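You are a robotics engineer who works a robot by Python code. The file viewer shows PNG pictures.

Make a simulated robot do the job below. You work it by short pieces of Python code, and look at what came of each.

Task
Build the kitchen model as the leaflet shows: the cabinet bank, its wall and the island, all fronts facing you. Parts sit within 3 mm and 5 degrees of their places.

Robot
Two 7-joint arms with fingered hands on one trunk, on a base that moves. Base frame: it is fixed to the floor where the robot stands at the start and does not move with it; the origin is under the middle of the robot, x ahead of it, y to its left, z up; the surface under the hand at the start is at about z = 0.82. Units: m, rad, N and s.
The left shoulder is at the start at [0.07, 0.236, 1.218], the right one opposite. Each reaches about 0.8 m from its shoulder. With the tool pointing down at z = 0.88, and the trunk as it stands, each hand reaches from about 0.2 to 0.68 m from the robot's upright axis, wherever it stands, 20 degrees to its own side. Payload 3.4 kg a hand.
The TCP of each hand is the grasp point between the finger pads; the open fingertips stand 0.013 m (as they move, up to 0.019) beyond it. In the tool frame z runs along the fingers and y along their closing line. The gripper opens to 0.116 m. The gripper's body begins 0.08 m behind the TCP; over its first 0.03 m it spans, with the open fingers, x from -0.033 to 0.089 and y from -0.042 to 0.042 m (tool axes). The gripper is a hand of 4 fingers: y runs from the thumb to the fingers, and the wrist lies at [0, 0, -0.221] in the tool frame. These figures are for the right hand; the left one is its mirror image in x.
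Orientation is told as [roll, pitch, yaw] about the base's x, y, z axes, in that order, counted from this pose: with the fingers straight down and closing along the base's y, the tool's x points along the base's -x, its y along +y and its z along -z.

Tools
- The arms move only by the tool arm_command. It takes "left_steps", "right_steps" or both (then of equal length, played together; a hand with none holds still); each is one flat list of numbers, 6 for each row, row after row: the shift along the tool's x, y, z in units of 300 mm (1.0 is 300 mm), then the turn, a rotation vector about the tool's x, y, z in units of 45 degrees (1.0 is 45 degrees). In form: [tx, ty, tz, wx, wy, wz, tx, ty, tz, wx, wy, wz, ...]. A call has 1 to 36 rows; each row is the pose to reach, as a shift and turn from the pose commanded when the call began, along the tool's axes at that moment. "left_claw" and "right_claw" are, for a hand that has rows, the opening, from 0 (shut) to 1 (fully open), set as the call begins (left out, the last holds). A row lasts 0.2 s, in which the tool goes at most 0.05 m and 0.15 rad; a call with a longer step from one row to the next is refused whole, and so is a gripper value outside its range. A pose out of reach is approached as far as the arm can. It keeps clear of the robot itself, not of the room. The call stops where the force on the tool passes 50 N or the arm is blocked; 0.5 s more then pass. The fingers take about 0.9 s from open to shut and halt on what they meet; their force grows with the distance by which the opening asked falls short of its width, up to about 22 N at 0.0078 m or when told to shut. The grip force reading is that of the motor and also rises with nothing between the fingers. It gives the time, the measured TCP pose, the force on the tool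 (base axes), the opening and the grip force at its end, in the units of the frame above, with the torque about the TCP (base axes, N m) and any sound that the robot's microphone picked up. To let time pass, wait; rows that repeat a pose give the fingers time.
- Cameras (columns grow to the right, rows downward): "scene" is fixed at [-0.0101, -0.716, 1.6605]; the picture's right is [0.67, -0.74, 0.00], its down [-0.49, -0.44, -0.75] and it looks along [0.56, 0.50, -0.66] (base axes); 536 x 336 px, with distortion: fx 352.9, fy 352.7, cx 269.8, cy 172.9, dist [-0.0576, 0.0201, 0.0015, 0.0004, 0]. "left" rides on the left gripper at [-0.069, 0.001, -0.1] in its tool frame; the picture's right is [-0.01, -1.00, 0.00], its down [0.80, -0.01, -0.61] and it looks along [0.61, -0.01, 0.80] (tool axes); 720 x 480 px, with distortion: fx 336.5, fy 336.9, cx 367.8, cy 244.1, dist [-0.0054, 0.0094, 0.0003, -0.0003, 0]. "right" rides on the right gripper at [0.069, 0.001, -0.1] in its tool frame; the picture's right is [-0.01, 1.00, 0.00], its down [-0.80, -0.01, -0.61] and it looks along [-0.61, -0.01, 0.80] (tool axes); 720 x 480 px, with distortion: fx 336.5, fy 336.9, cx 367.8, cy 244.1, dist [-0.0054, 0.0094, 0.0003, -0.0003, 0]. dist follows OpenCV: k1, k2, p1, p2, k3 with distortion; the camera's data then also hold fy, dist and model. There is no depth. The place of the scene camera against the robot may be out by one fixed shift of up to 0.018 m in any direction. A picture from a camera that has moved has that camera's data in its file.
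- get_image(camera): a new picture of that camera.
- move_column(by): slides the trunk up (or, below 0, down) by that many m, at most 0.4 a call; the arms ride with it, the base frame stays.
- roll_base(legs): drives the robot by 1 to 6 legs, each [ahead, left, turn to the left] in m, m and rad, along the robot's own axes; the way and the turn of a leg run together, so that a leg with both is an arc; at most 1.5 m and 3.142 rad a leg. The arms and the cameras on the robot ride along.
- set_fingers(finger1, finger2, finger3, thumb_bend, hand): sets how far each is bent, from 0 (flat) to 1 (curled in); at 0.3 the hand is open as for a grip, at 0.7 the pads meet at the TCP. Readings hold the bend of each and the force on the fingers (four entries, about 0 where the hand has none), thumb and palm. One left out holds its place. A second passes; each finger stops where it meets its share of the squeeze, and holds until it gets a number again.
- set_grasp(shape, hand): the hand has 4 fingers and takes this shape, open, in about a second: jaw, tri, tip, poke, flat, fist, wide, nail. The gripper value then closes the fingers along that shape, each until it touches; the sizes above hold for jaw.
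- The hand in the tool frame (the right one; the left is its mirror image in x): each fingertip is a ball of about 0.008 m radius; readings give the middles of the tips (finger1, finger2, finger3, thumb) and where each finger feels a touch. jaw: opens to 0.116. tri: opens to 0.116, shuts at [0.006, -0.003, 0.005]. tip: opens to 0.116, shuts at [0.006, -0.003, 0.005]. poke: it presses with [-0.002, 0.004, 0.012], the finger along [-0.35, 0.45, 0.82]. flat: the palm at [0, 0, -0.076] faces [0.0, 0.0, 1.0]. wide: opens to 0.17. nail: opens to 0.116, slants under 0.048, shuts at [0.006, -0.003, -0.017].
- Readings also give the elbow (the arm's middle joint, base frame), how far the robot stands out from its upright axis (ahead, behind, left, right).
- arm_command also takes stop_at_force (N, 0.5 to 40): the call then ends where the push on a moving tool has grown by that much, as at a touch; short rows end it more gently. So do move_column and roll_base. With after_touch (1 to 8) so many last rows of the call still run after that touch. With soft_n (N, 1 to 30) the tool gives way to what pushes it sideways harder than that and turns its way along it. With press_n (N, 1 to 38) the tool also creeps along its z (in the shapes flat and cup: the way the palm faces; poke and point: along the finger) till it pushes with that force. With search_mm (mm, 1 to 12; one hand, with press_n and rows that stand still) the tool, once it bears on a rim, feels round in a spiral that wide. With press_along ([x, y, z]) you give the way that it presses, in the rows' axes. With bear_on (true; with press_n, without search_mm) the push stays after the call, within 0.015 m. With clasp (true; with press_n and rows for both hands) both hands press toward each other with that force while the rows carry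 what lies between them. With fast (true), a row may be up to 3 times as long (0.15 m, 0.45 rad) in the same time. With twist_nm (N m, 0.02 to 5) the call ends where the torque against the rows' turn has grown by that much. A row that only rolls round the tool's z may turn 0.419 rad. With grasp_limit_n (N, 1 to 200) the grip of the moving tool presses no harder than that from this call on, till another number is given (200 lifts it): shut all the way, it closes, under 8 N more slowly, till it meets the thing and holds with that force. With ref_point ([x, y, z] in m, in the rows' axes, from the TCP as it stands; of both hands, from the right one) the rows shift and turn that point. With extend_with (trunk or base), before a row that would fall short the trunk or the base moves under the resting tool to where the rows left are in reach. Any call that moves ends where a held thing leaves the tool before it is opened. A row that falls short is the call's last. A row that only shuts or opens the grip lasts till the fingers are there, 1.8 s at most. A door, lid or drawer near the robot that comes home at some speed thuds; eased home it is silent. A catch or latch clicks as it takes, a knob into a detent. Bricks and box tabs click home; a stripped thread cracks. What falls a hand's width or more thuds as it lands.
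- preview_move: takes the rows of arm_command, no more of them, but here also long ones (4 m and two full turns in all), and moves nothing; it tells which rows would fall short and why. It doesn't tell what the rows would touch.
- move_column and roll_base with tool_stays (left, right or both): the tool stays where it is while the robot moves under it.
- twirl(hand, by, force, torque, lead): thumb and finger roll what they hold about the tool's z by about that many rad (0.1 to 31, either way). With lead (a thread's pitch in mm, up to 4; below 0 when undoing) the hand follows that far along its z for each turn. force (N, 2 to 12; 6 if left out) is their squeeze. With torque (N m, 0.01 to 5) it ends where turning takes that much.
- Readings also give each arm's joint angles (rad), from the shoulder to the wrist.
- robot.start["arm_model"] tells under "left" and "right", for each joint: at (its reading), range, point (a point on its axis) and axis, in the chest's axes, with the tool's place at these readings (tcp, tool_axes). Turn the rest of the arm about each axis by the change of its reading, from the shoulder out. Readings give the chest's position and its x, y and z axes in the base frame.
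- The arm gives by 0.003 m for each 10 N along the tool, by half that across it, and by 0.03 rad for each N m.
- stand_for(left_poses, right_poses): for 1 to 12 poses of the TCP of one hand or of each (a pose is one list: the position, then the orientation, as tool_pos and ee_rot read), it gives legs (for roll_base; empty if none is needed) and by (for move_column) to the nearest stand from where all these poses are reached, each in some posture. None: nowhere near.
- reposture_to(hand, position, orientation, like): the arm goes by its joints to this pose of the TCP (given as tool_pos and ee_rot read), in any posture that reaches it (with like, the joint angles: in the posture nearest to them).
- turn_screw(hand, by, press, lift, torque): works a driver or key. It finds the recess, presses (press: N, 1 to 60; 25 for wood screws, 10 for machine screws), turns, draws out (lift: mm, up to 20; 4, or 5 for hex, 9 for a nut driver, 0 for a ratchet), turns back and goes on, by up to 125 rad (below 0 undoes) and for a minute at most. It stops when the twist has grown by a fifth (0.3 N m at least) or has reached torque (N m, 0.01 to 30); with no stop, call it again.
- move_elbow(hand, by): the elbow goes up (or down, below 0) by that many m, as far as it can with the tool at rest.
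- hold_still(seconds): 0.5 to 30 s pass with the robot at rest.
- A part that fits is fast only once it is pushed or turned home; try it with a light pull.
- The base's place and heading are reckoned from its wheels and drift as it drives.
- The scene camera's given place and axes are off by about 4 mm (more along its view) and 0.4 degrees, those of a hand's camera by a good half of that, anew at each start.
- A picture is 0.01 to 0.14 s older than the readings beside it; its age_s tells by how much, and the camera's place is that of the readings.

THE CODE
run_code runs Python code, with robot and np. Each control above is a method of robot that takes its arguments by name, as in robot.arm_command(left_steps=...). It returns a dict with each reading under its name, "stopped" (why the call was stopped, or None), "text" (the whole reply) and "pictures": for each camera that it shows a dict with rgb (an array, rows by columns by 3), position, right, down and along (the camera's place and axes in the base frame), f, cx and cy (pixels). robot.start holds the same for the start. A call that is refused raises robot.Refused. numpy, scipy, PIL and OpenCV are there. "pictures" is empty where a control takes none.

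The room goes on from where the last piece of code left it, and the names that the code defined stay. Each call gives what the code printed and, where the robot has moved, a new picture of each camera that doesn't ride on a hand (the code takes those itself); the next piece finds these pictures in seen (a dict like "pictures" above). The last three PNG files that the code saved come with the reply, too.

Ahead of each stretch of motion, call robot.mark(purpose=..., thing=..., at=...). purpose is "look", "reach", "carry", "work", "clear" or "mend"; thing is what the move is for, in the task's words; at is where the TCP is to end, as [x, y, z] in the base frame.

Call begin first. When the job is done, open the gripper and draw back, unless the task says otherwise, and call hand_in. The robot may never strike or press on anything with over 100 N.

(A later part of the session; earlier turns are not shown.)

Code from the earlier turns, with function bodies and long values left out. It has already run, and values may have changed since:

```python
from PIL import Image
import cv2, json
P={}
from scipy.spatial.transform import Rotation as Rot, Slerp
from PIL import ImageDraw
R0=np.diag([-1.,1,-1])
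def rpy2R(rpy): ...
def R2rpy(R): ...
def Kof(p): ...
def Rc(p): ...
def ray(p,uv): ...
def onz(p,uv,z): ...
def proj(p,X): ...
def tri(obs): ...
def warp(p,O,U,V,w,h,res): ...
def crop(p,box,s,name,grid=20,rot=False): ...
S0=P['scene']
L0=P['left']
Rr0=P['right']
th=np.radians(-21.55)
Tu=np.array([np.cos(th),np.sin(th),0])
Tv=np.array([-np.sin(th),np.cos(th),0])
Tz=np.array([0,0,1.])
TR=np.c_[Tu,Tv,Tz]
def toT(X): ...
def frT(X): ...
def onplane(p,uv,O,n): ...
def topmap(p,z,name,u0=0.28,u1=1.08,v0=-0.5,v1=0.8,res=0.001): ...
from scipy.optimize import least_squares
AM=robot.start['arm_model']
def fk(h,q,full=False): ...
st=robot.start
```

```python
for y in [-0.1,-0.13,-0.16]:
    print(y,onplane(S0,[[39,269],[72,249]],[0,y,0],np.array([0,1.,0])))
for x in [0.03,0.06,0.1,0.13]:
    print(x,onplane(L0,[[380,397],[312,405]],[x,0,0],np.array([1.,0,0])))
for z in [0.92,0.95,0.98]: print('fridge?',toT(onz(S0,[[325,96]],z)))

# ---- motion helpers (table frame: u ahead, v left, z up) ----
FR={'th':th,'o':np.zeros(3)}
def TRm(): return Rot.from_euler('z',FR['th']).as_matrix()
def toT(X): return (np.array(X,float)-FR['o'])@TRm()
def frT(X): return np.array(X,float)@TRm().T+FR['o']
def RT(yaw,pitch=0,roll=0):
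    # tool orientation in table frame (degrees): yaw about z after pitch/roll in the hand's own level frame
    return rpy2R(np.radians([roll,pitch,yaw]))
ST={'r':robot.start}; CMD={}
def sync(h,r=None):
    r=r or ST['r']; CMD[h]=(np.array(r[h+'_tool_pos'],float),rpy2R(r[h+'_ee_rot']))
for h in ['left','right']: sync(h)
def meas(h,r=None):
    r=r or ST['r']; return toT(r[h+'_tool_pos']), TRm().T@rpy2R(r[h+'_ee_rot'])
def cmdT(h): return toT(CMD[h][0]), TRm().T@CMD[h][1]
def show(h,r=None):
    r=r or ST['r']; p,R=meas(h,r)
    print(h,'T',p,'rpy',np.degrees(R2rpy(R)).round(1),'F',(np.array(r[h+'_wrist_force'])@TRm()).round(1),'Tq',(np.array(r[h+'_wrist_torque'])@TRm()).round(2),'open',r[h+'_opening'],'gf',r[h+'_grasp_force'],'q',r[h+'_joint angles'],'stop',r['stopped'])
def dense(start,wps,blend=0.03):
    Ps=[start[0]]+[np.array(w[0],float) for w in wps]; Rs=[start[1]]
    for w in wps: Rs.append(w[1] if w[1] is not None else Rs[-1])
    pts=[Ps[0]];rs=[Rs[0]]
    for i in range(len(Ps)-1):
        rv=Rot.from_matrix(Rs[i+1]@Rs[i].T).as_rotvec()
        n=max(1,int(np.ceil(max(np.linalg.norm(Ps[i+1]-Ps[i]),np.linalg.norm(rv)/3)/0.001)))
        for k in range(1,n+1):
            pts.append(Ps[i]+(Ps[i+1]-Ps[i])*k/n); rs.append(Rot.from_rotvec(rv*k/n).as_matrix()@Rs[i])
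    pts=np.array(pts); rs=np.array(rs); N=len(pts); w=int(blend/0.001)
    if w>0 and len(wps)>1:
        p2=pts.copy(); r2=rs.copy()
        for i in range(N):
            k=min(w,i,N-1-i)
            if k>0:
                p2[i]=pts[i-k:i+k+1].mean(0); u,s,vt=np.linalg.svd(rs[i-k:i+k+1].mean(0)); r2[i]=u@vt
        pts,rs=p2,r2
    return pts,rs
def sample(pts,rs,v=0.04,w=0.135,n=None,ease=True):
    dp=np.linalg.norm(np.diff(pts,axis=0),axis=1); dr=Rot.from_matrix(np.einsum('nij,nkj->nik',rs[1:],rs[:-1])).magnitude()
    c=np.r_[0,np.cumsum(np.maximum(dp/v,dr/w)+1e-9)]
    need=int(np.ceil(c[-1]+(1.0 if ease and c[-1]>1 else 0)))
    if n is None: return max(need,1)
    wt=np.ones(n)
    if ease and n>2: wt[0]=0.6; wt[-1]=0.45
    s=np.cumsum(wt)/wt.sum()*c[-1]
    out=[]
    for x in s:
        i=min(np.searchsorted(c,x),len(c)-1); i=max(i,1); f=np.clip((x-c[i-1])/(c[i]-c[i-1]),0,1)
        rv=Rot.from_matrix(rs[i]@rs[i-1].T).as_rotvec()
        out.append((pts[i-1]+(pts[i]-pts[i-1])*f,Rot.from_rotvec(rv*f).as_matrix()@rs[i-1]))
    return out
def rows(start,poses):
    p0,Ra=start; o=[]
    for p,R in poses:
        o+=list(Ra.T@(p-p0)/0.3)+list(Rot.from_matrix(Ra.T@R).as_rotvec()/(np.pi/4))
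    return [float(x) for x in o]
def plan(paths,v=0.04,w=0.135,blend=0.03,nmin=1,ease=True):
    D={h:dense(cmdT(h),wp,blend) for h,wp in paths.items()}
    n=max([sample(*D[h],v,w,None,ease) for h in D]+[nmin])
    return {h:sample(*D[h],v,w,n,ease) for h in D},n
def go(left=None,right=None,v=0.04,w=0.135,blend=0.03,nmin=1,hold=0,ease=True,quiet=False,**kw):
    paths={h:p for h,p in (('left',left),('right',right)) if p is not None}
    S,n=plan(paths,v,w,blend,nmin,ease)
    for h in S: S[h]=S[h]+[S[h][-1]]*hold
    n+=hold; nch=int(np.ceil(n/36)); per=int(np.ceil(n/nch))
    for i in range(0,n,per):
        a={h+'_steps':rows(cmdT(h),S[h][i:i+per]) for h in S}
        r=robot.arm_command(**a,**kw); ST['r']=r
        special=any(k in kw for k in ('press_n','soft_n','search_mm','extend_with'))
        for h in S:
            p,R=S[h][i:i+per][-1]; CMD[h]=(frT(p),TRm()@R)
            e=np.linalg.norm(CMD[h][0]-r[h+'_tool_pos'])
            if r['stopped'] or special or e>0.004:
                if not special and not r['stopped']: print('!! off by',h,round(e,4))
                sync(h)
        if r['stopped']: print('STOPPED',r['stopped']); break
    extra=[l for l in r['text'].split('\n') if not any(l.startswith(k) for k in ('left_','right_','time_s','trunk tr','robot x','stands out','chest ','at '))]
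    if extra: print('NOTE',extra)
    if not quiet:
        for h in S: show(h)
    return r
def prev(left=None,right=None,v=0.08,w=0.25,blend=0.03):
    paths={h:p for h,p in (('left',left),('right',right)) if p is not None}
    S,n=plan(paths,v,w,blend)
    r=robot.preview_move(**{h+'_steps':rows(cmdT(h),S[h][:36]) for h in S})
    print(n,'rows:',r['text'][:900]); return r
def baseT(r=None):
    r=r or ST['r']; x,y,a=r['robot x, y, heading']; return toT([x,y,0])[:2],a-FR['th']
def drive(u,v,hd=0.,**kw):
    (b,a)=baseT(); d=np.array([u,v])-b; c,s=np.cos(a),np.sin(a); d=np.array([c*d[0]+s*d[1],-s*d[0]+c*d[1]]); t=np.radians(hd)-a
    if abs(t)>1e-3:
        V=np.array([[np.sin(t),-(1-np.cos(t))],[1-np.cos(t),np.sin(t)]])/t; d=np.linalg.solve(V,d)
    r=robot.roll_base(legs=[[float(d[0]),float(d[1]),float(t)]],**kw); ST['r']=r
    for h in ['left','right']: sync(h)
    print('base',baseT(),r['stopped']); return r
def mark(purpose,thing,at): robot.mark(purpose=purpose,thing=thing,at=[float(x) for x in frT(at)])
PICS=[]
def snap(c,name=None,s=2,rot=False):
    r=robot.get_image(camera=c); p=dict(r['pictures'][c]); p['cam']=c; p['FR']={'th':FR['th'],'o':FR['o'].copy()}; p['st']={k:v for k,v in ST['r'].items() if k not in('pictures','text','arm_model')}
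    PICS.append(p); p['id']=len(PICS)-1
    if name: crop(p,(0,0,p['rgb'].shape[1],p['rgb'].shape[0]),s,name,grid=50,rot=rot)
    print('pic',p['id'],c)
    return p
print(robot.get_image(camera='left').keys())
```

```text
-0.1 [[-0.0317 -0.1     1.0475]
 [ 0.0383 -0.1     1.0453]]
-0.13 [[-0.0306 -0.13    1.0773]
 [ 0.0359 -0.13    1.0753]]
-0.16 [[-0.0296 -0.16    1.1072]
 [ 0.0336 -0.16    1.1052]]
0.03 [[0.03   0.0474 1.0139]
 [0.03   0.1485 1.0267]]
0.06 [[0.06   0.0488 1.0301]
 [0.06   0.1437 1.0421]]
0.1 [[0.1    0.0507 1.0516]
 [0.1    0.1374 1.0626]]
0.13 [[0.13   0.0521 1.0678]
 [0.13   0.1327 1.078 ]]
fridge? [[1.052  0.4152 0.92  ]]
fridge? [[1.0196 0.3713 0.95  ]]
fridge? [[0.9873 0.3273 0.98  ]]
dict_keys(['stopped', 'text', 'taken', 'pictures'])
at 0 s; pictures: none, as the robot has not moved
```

```python
mark('reach','kitchen model base plate',[0.66,-0.114,1.096])
drive(0.26,0.14,0)
show('left');show('right')
S1=snap('scene');R1=snap('right','b.png');L1=snap('left','c.png')
crop(S1,(150,40,500,336),4,'a.png')
```

```text
base (array([0.2563, 0.1379]), np.float64(0.0011184538047780412)) None
left T [0.7105 0.2105 1.1776] rpy [0.1 0.  0.1] F [-0.8  0.6 -0.2] Tq [-0.01 -0.02  0.02] open 0.1158 gf 0.1 q [1.95, 0.445, -1.482, 1.553, -1.225, 1.82, -0.403] stop None
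right T [ 0.6598 -0.1133  1.0958] rpy [ 0.1  0.2 -0.1] F [-0.5  1.4  0.6] Tq [-0.03  0.02  0.02] open 0.1158 gf 0.1 q [-0.415, 2.241, 0.564, 2.072, 2.135, -1.332, -0.812] stop None
pic 0 scene
pic 1 right
pic 2 left
at 3 s; pictures: scene, b.png, c.png, a.png
```

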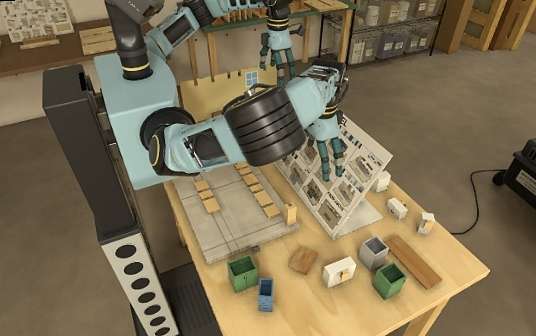

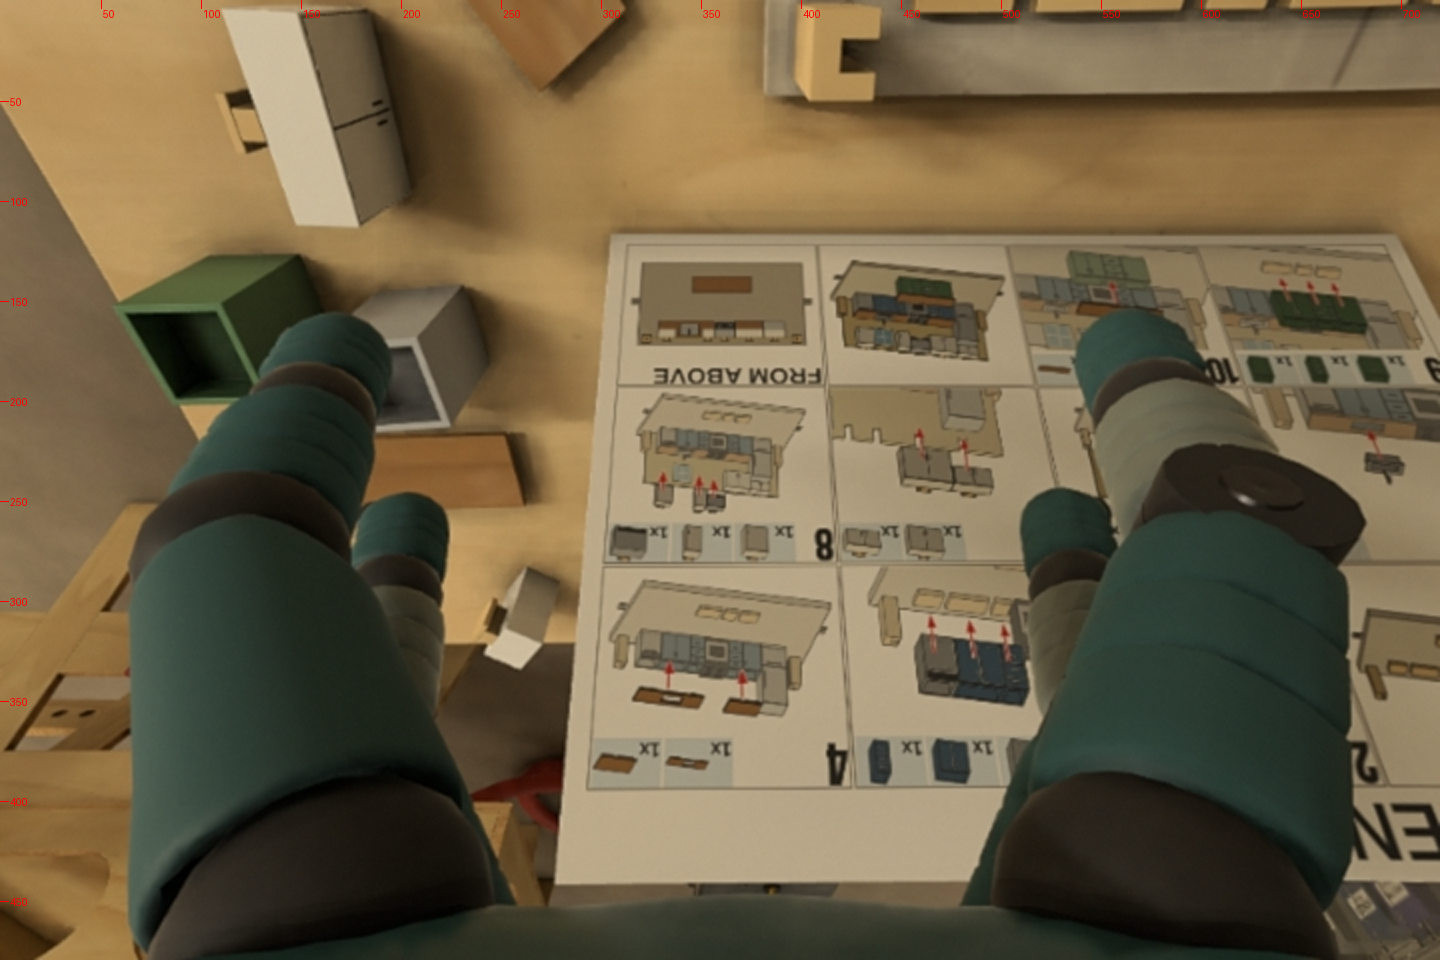

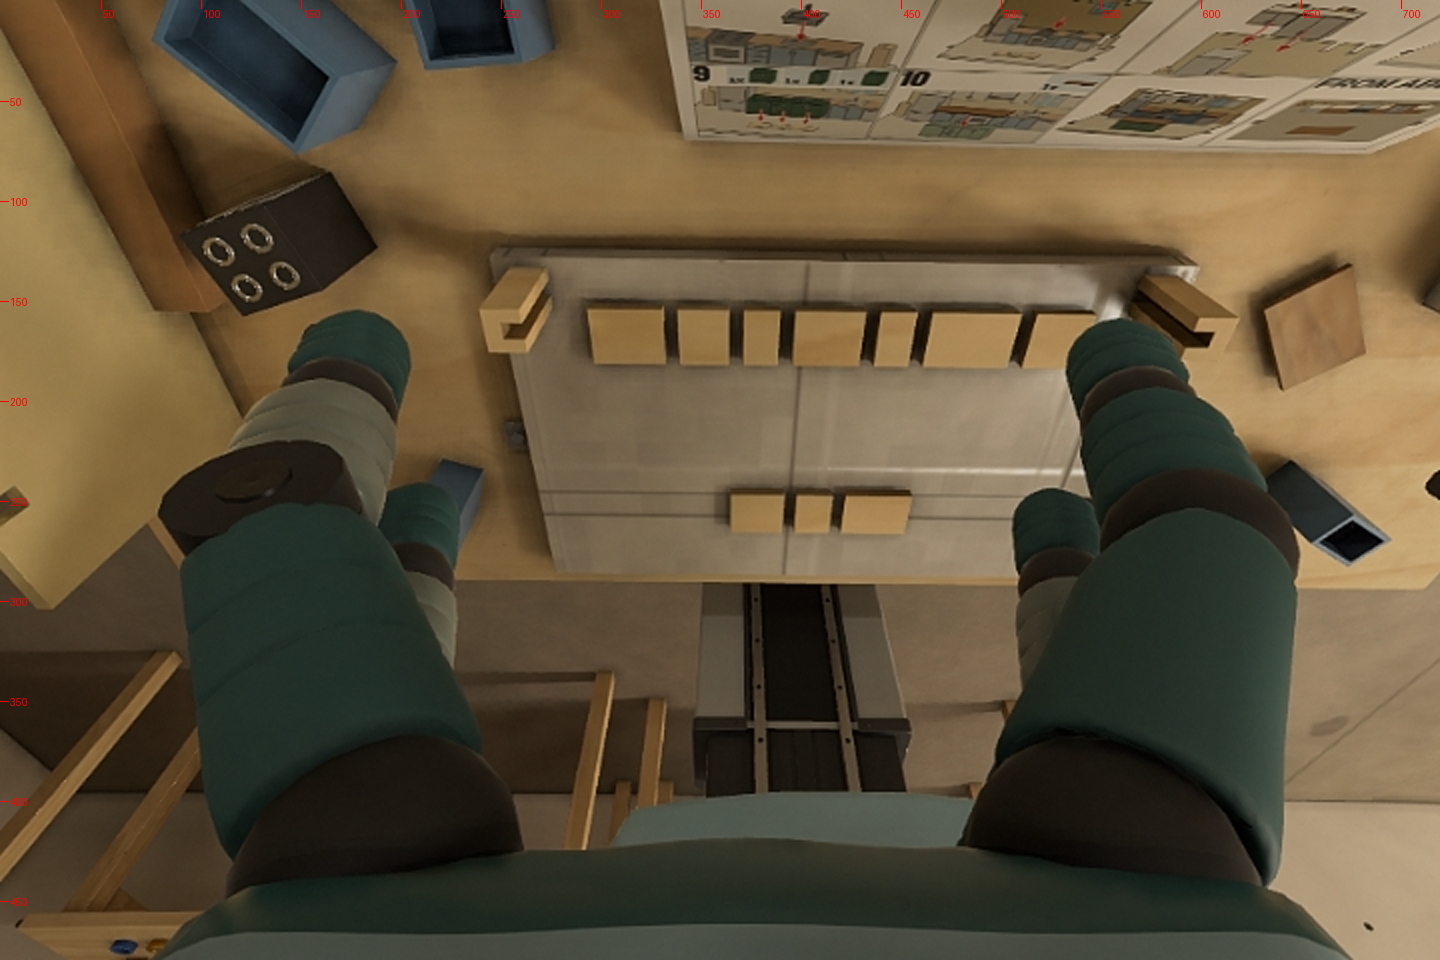

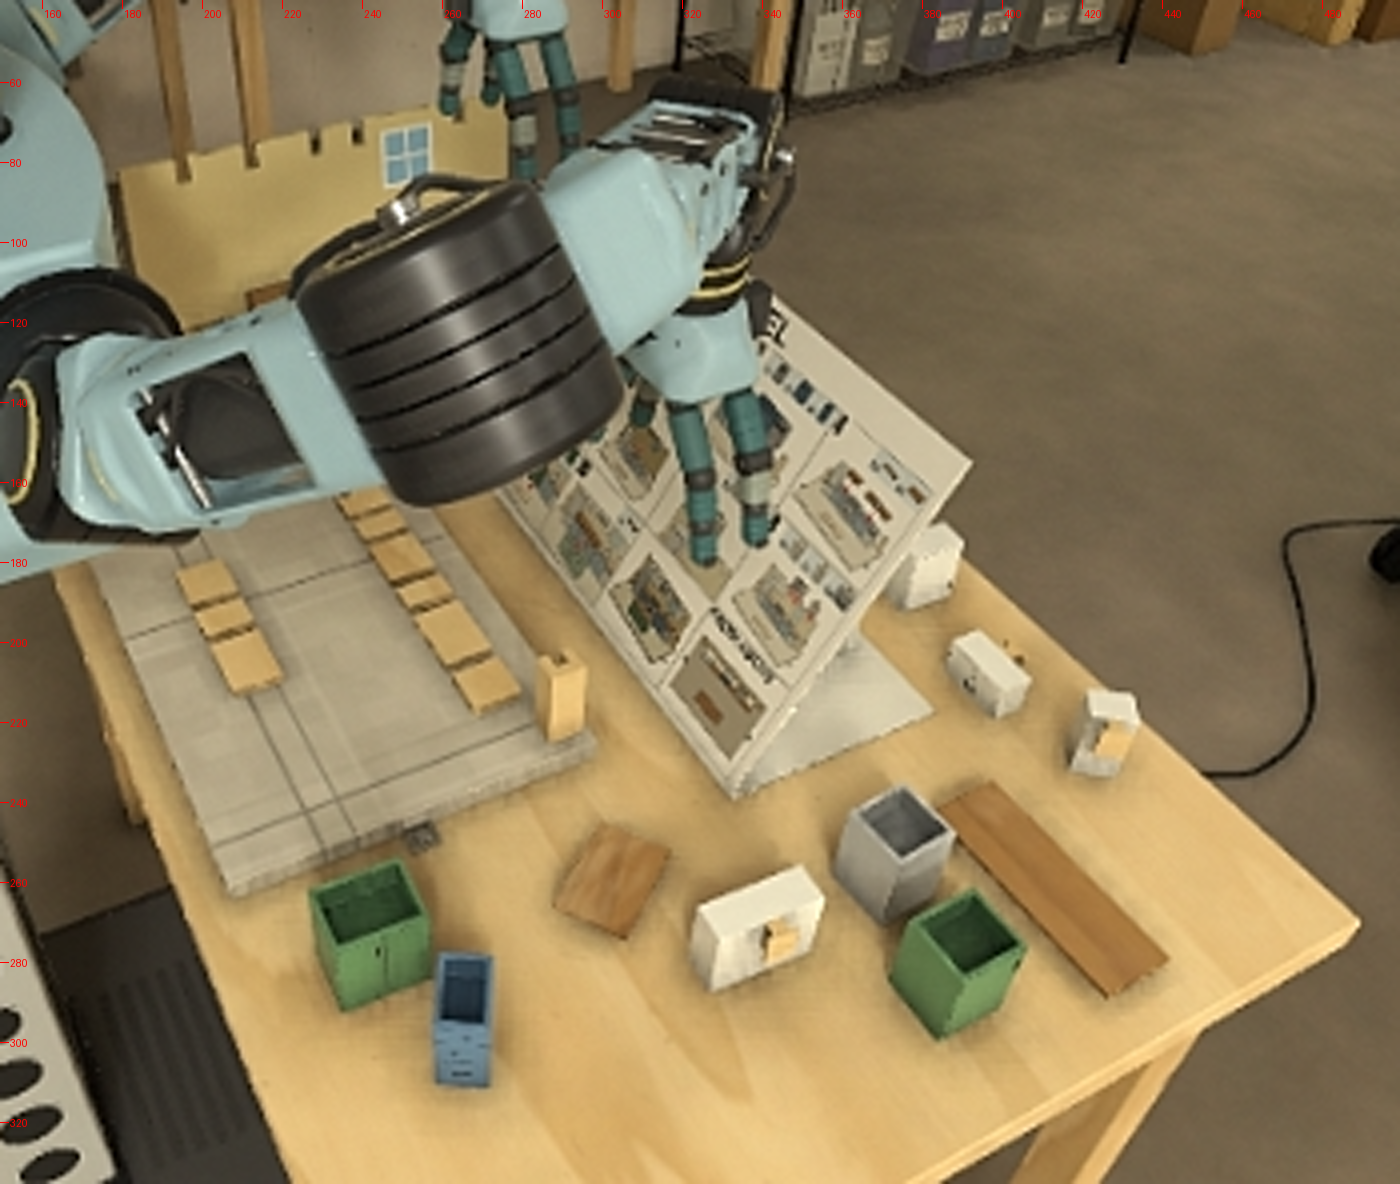

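```python
crop(R1,(290,250,530,400),6,'a.png',grid=0,rot=True)
crop(R1,(300,115,720,260),4,'b.png',grid=0,rot=True)
topmap(L1,0.84,'c.png',0.3,0.8,-0.15,0.7,0.0005)
```

```text
at 3 s; pictures: a.png, b.png, c.png
```

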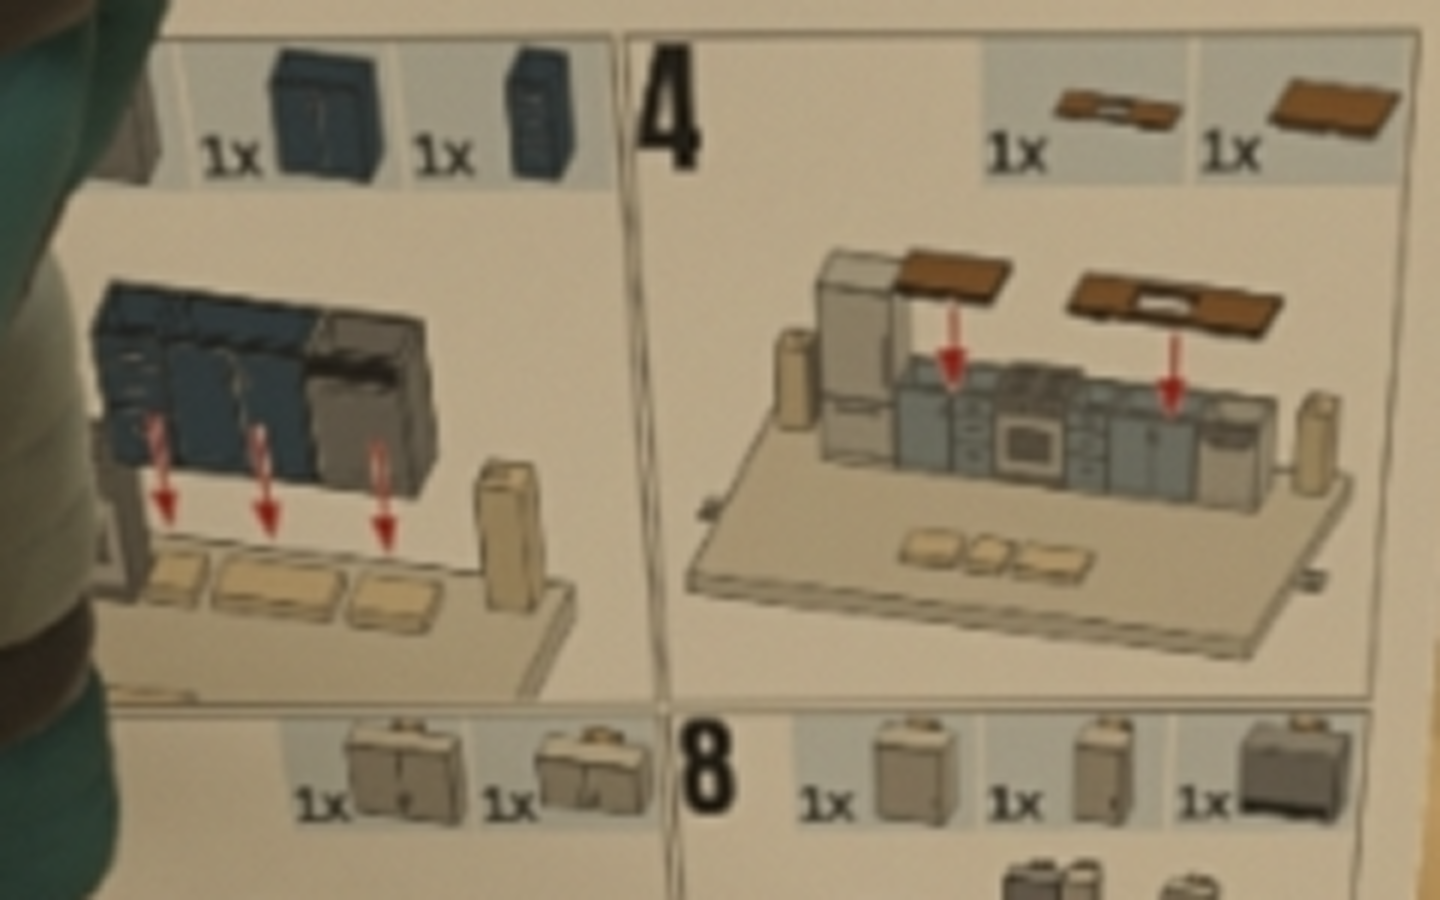

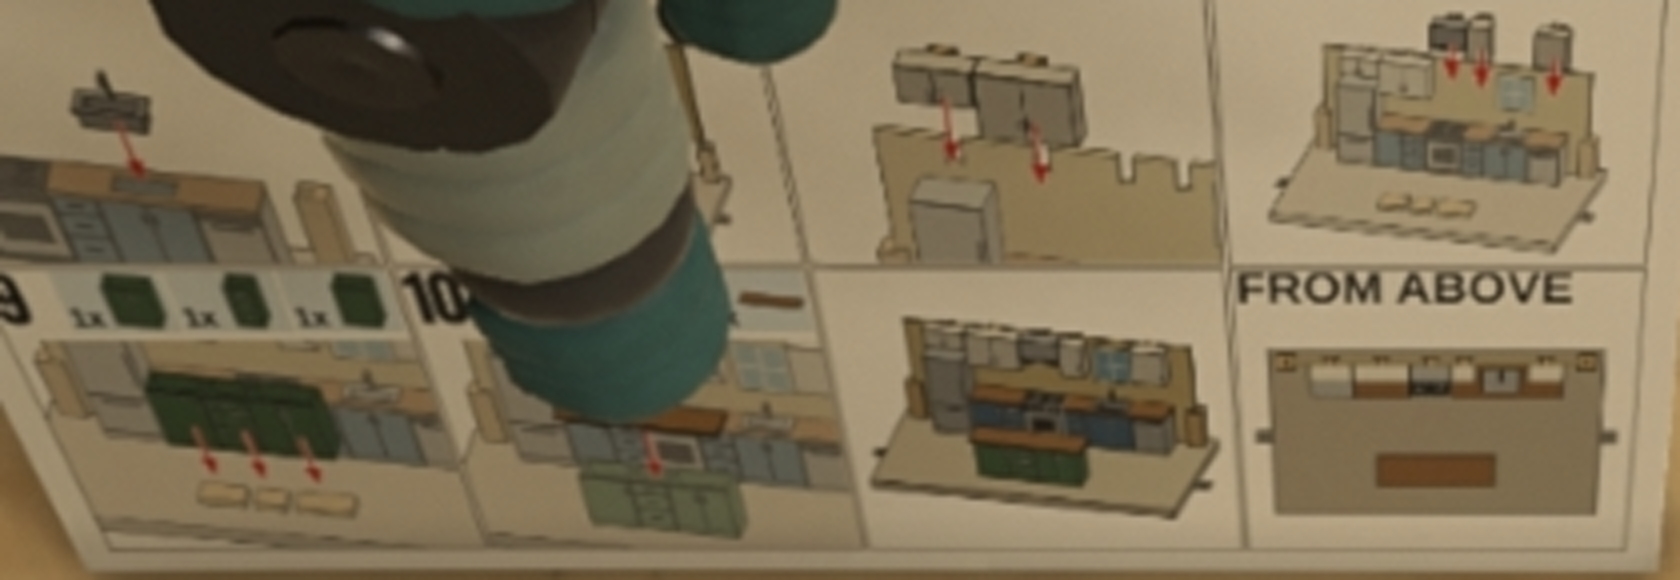

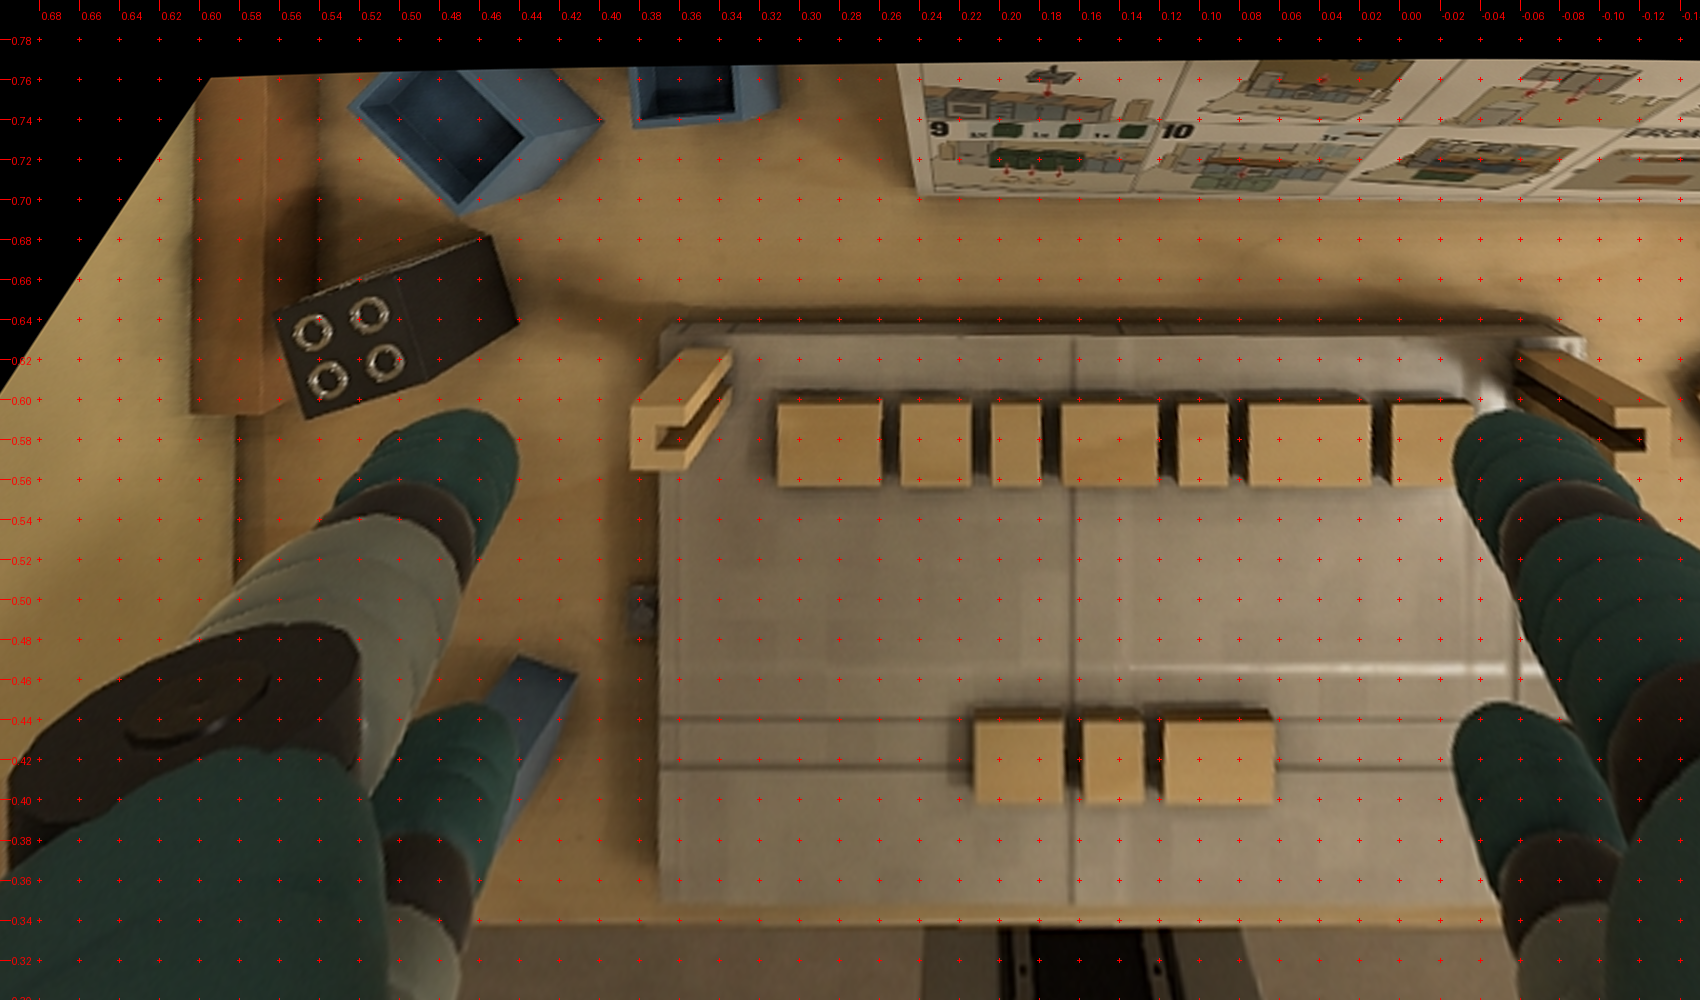

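```python
Lp=[([0.75,0.37,1.17],RT(-140))]
Rp=[([0.68,0.115,1.025],RT(0,-22))]
prev(left=Lp); prev(right=Rp); r=prev(left=Lp,right=Rp); print(r.keys())
```

```text
11 rows: left hand would fall short: row 10, 11 (row 10: joint 6, 7 at its end (1 is at the shoulder); short by 0.005 m and 0.052 rad; another posture of the arm reaches the last pose; with extend_with the robot looks for a place from which the rows are in reach)
left fingertips at the last pose, as now bent (base frame): [[0.834, 0.001, 1.166], [0.87, 0.013, 1.166], [0.828, 0.139, 1.166], [0.792, 0.127, 1.166]]
4 rows: right hand would fall short: row 3, 4 (row 3: joint 1, 2 at its end (1 is at the shoulder); short by 0.012 m and 0.017 rad; another posture of the arm reaches the last pose; with extend_with the robot looks for a place from which the rows are in reach)
right fingertips at the last pose, as now bent (base frame): [[0.682, -0.075, 1.013], [0.715, -0.088, 1.028], [0.666, -0.21, 1.028], [0.634, -0.198, 1.014]]
11 rows: left hand would fall short: row 10, 11 (row 10: joint 6, 7 at its end (1 is at the shoulder); short by 0.005 m and 0.052 rad; another posture of the arm reaches the last pose; with extend_with the robot looks for a place from which the rows are in reach)
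right hand would fall short: row 9, 10, 11 (row 9: joint 1, 2 at its end (1 is at the shoulder); short by 0.01 m and 0.017 rad; another posture of the arm reaches the last pose; with extend_with the robot looks for a place from which the rows are in reach)
left fingertips at the last pose, as now bent (base frame): [[0.834, 0.001, 1.166], [0.87, 0.013, 1.166], [0.828, 0.139, 1.166], [0.792, 0.127, 1.166]]
right fingertips at the last pose, as now bent (base frame): [[0.682, -0.075, 1.013], [0.715, -0.088, 1.028], [0.666, -0.21, 1.028], [0.634, -0.198, 1.014]]
dict_keys(['stopped', 'text', 'left hand would fall short', 'right hand would fall short', 'left fingertips at the last pose, as now bent (base frame)', 'right fingertips at the last pose, as now bent (base frame)', 'pictures'])
at 3 s; pictures: scene
```

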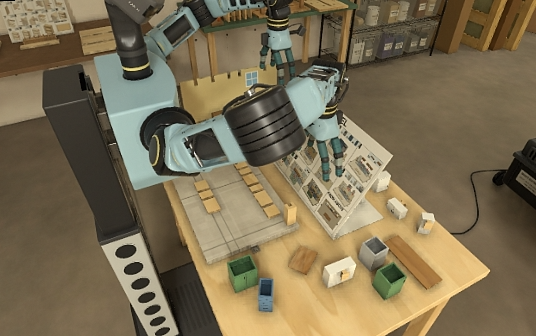

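```python
def chest(r=None):
    r=r or ST['r']; C=np.array(r['chest axes']).T; u,s,vt=np.linalg.svd(C); return np.array(r['chest position'])+ (u@vt)@np.array([0.0036,0,0]),u@vt
def ik(h,pT,R_T,q0,base=None,dz=0,elz=None,wreg=0.02):
    if base is None:
        c,C=chest(); c=toT(c); C=TRm().T@C
    else:
        C=Rot.from_euler('z',np.radians(base[2])).as_matrix(); c=np.array([base[0],base[1],1.2184])+C@[0.0076,0,0]
    c=c+[0,0,dz]
    pt=C.T@(np.array(pT)-c); Rt=C.T@R_T
    lo,hi=np.array(AM[h]['range']).T; q0=np.clip(q0,lo+0.03,hi-0.03)
    def f(q):
        p,R,pts=fk(h,q,True)
        e=np.r_[(p-pt)*100,Rot.from_matrix(R@Rt.T).as_rotvec()*20,wreg*(q-q0)]
        if elz is not None: e=np.r_[e,(pts[3][2]-elz)*3]
        return e
    s=least_squares(f,q0,bounds=(lo+0.02,hi-0.02))
    p,R,pts=fk(h,s.x,True)
    return s.x.round(3),round(float(np.linalg.norm(p-pt)),4),round(float(Rot.from_matrix(R@Rt.T).magnitude()),3),(C@pts[3]+c).round(3)
for q0 in [[1.5,0.6,-1.3,1.6,1.9,-1.5,-0.8],[1.5,0.6,-1.3,1.6,-1.2,1.5,2.3]]:
    for elz in [0.05,0,-0.05]:
        print(ik('right',[0.68,0.115,1.025],RT(0,-22),q0,elz=elz))
a=cv2.resize(S0['rgb'][80:125,280:345],None,fx=16,fy=16,interpolation=cv2.INTER_CUBIC); Image.fromarray(a).save('a.png')
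topmap(S0,0.97,'b.png',0.85,1.1,0.2,0.45,0.0003)
```

```text
(array([ 1.774,  0.44 , -1.709,  2.095,  1.32 , -1.47 ,  0.108]), 0.0, 0.0, array([ 0.587, -0.188,  1.267]))
(array([ 1.561,  0.449, -1.524,  2.095,  1.2  , -1.638,  0.054]), 0.0, 0.0, array([ 0.591, -0.19 ,  1.217]))
(array([ 1.349,  0.422, -1.34 ,  2.095,  1.067, -1.799, -0.022]), 0.0, 0.0, array([ 0.588, -0.183,  1.167]))
(array([ 1.096,  0.339, -1.126,  2.094, -2.274,  1.986,  2.982]), 0.0002, 0.001, array([ 0.575, -0.163,  1.108]))
(array([ 1.095,  0.339, -1.125,  2.094, -2.275,  1.986,  2.982]), 0.0001, 0.001, array([ 0.575, -0.163,  1.107]))
(array([ 1.094,  0.338, -1.125,  2.094, -2.276,  1.987,  2.982]), 0.0001, 0.001, array([ 0.575, -0.163,  1.107]))
at 3 s; pictures: a.png, b.png
```

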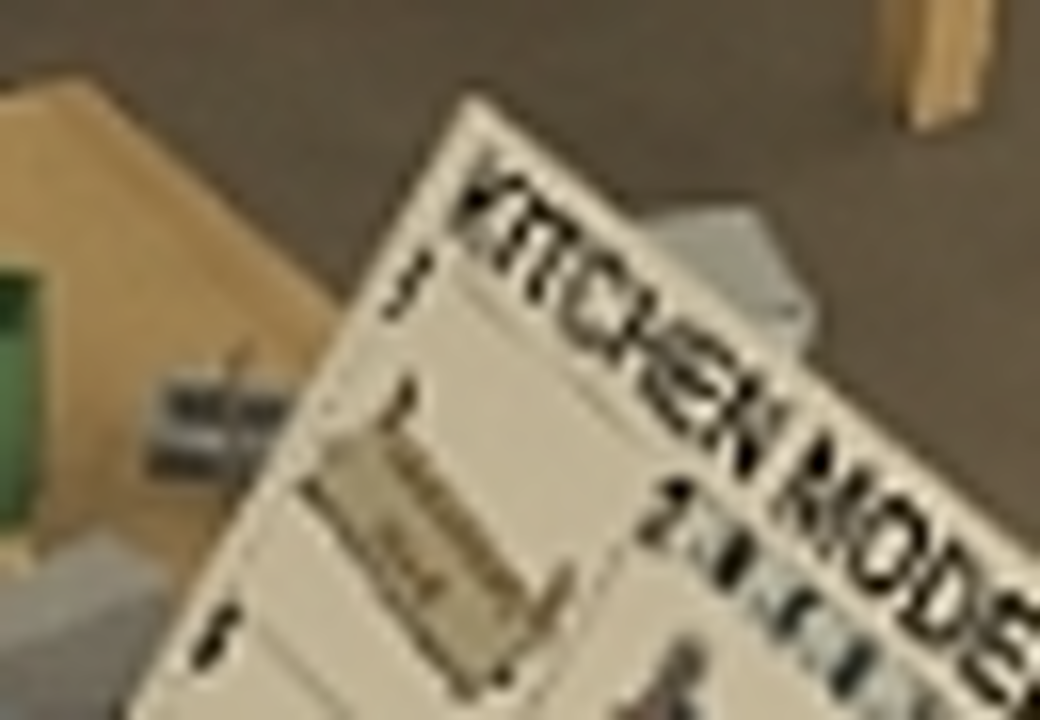

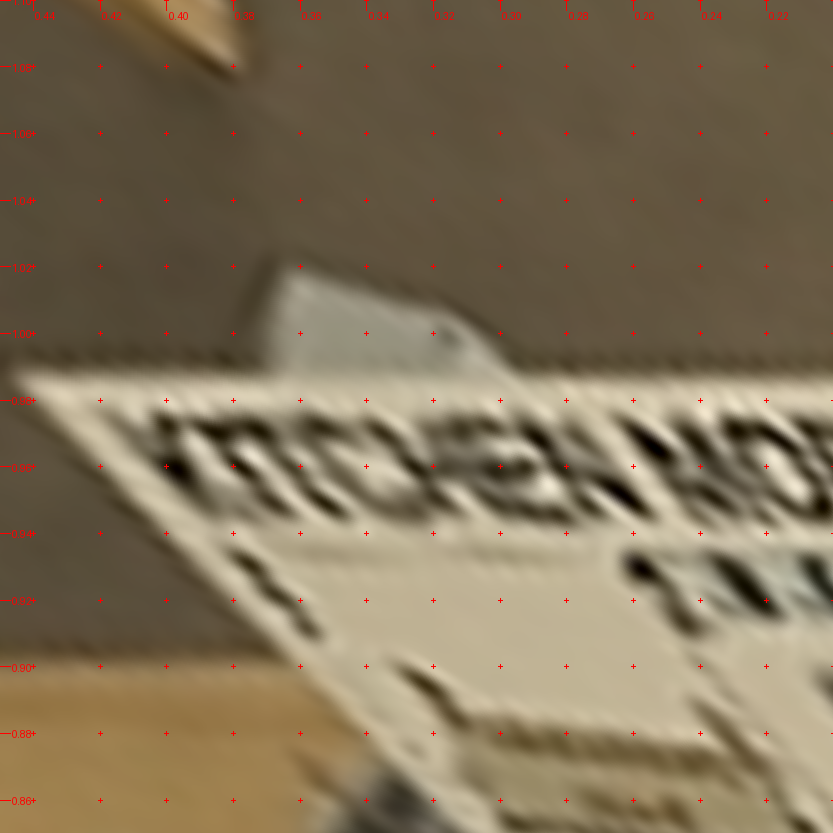

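```python
def jpath(h,qa,qb,n=10):
    c,C=chest(); c=toT(c); C=TRm().T@C
    for s in np.linspace(0,1,n+1):
        q=np.array(qa)*(1-s)+np.array(qb)*s; p,R,pts=fk(h,q,True)
        print(round(s,1),(C@p+c).round(3),np.degrees(R2rpy(C@R)).round(0),'elbow',(C@pts[3]+c).round(2),'wrist',(C@pts[5]+c).round(2))
qa=ST['r']['right_joint angles']
qb=ik('right',[0.66,0.11,1.05],RT(0,-16),[1.7,0.6,-1.6,2,1.4,-1.5,0],elz=0.08)[0]; print(qb)
jpath('right',qa,qb)
prev(left=[([0.82,0.43,1.08],RT(0))])
```

```text
[ 1.896  0.458 -1.713  2.09   1.546 -1.445  0.06 ]
0.0 [ 0.661 -0.114  1.097] [ 0.  0. -0.] elbow [ 0.43 -0.3   1.38] wrist [ 0.66 -0.11  1.32]
0.1 [ 0.664 -0.166  1.104] [  5.  -3. -14.] elbow [ 0.38 -0.33  1.35] wrist [ 0.65 -0.18  1.32]
0.2 [ 0.662 -0.191  1.095] [ 12.  -2. -25.] elbow [ 0.36 -0.36  1.31] wrist [ 0.63 -0.23  1.31]
0.3 [ 0.665 -0.186  1.079] [ 20.   1. -31.] elbow [ 0.35 -0.37  1.26] wrist [ 0.63 -0.25  1.29]
0.4 [ 0.674 -0.153  1.063] [ 25.   5. -32.] elbow [ 0.37 -0.37  1.21] wrist [ 0.64 -0.24  1.26]
0.5 [ 0.683 -0.099  1.057] [ 29.   8. -29.] elbow [ 0.4  -0.36  1.18] wrist [ 0.66 -0.21  1.25]
0.6 [ 0.686 -0.034  1.058] [ 30.   9. -24.] elbow [ 0.45 -0.34  1.16] wrist [ 0.67 -0.15  1.25]
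0.7 [0.68  0.028 1.063] [ 28.   7. -17.] elbow [ 0.5  -0.31  1.17] wrist [ 0.67 -0.08  1.26]
0.8 [0.667 0.078 1.064] [ 22.   2. -11.] elbow [ 0.54 -0.28  1.2 ] wrist [ 0.66 -0.    1.27]
0.9 [0.657 0.107 1.058] [13. -6. -5.] elbow [ 0.57 -0.24  1.24] wrist [0.63 0.06 1.27]
1.0 [0.66 0.11 1.05] [ -0. -16.   0.] elbow [ 0.58 -0.19  1.3 ] wrist [0.6  0.11 1.26]
5 rows: every row is in reach
left fingertips at the last pose, as now bent (base frame): [[0.96, 0.154, 1.076], [0.925, 0.168, 1.076], [0.876, 0.046, 1.076], [0.912, 0.032, 1.076]]
at 3 s; pictures: scene
```

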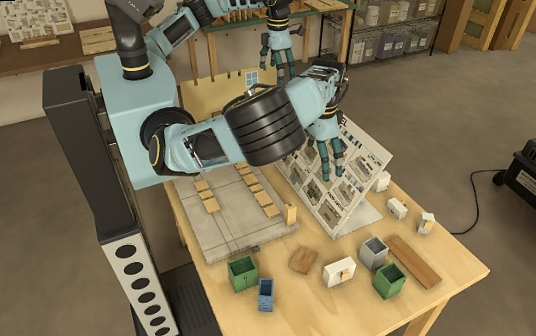

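```python
mark('reach','blue cabinet',[0.82,0.43,1.08])
go(left=[([0.82,0.43,1.08],RT(0))])
mark('look','leaflet',[0.66,0.11,1.05])
def repost(h,pT,R_T,like):
    r=robot.reposture_to(hand=h,position=[float(x) for x in frT(pT)],orientation=[float(x) for x in R2rpy(TRm()@R_T)],like=[float(x) for x in like]); ST['r']=r
    for k in ['left','right']: 
        if k==h: sync(k)
    show(h); return r
repost('right',[0.66,0.11,1.05],RT(0,-16),qb)
R2=snap('right','a.png',rot=True); L2=snap('left','b.png')
```

```text
NOTE ["left joints allow a turn about the tool's z of: [1.92, -4.014]"]
left T [0.8191 0.4315 1.0812] rpy [ 0.  -0.1  0.1] F [ 0.  -0.3  0.8] Tq [ 0.01 -0.01  0.  ] open 0.1158 gf 0.0 q [1.749, 0.78, -1.578, 1.267, -1.487, 1.719, -1.077] stop None
right T [0.66   0.1101 1.0492] rpy [  0.  -15.9   0.1] F [ 0.  -0.1  0.7] Tq [ 0.01  0.02 -0.01] open 0.1158 gf 0.0 q [1.855, 0.466, -1.676, 2.086, 1.522, -1.478, 0.049] stop None
pic 3 right
pic 4 left
at 10 s; pictures: scene, a.png, b.png
```

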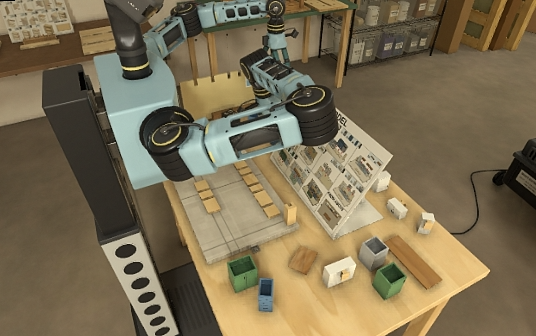

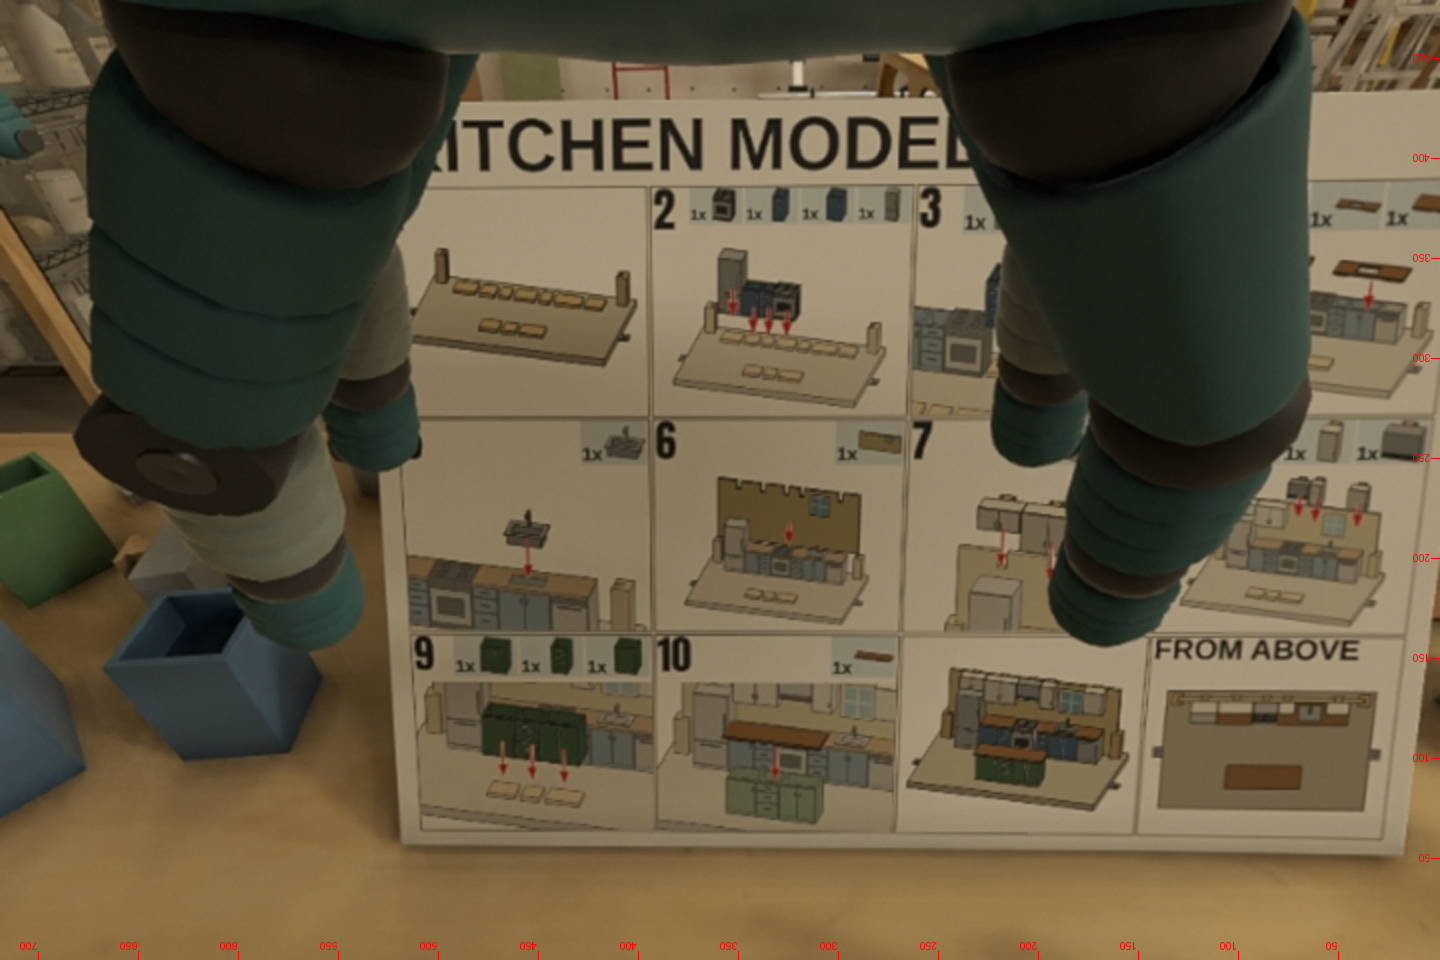

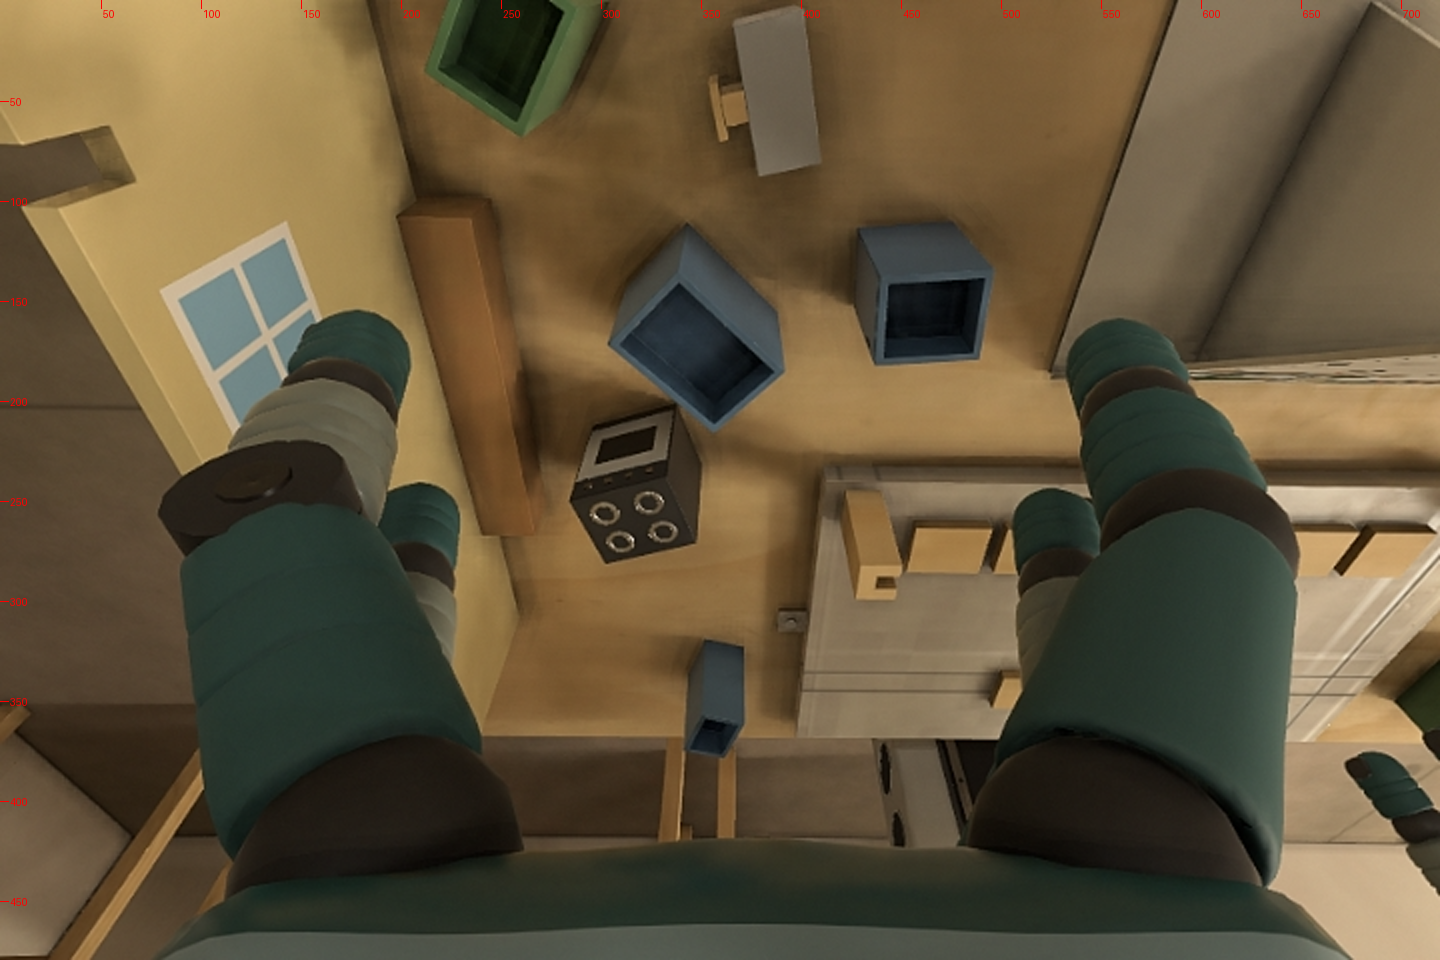

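```python
crop(R2,(255,160,520,392),6,'a.png',grid=0,rot=True)
crop(R2,(20,55,520,170),3,'b.png',grid=0,rot=True)
crop(L2,(270,95,510,295),6,'c.png')
```

```text
at 10 s; pictures: a.png, b.png, c.png
```

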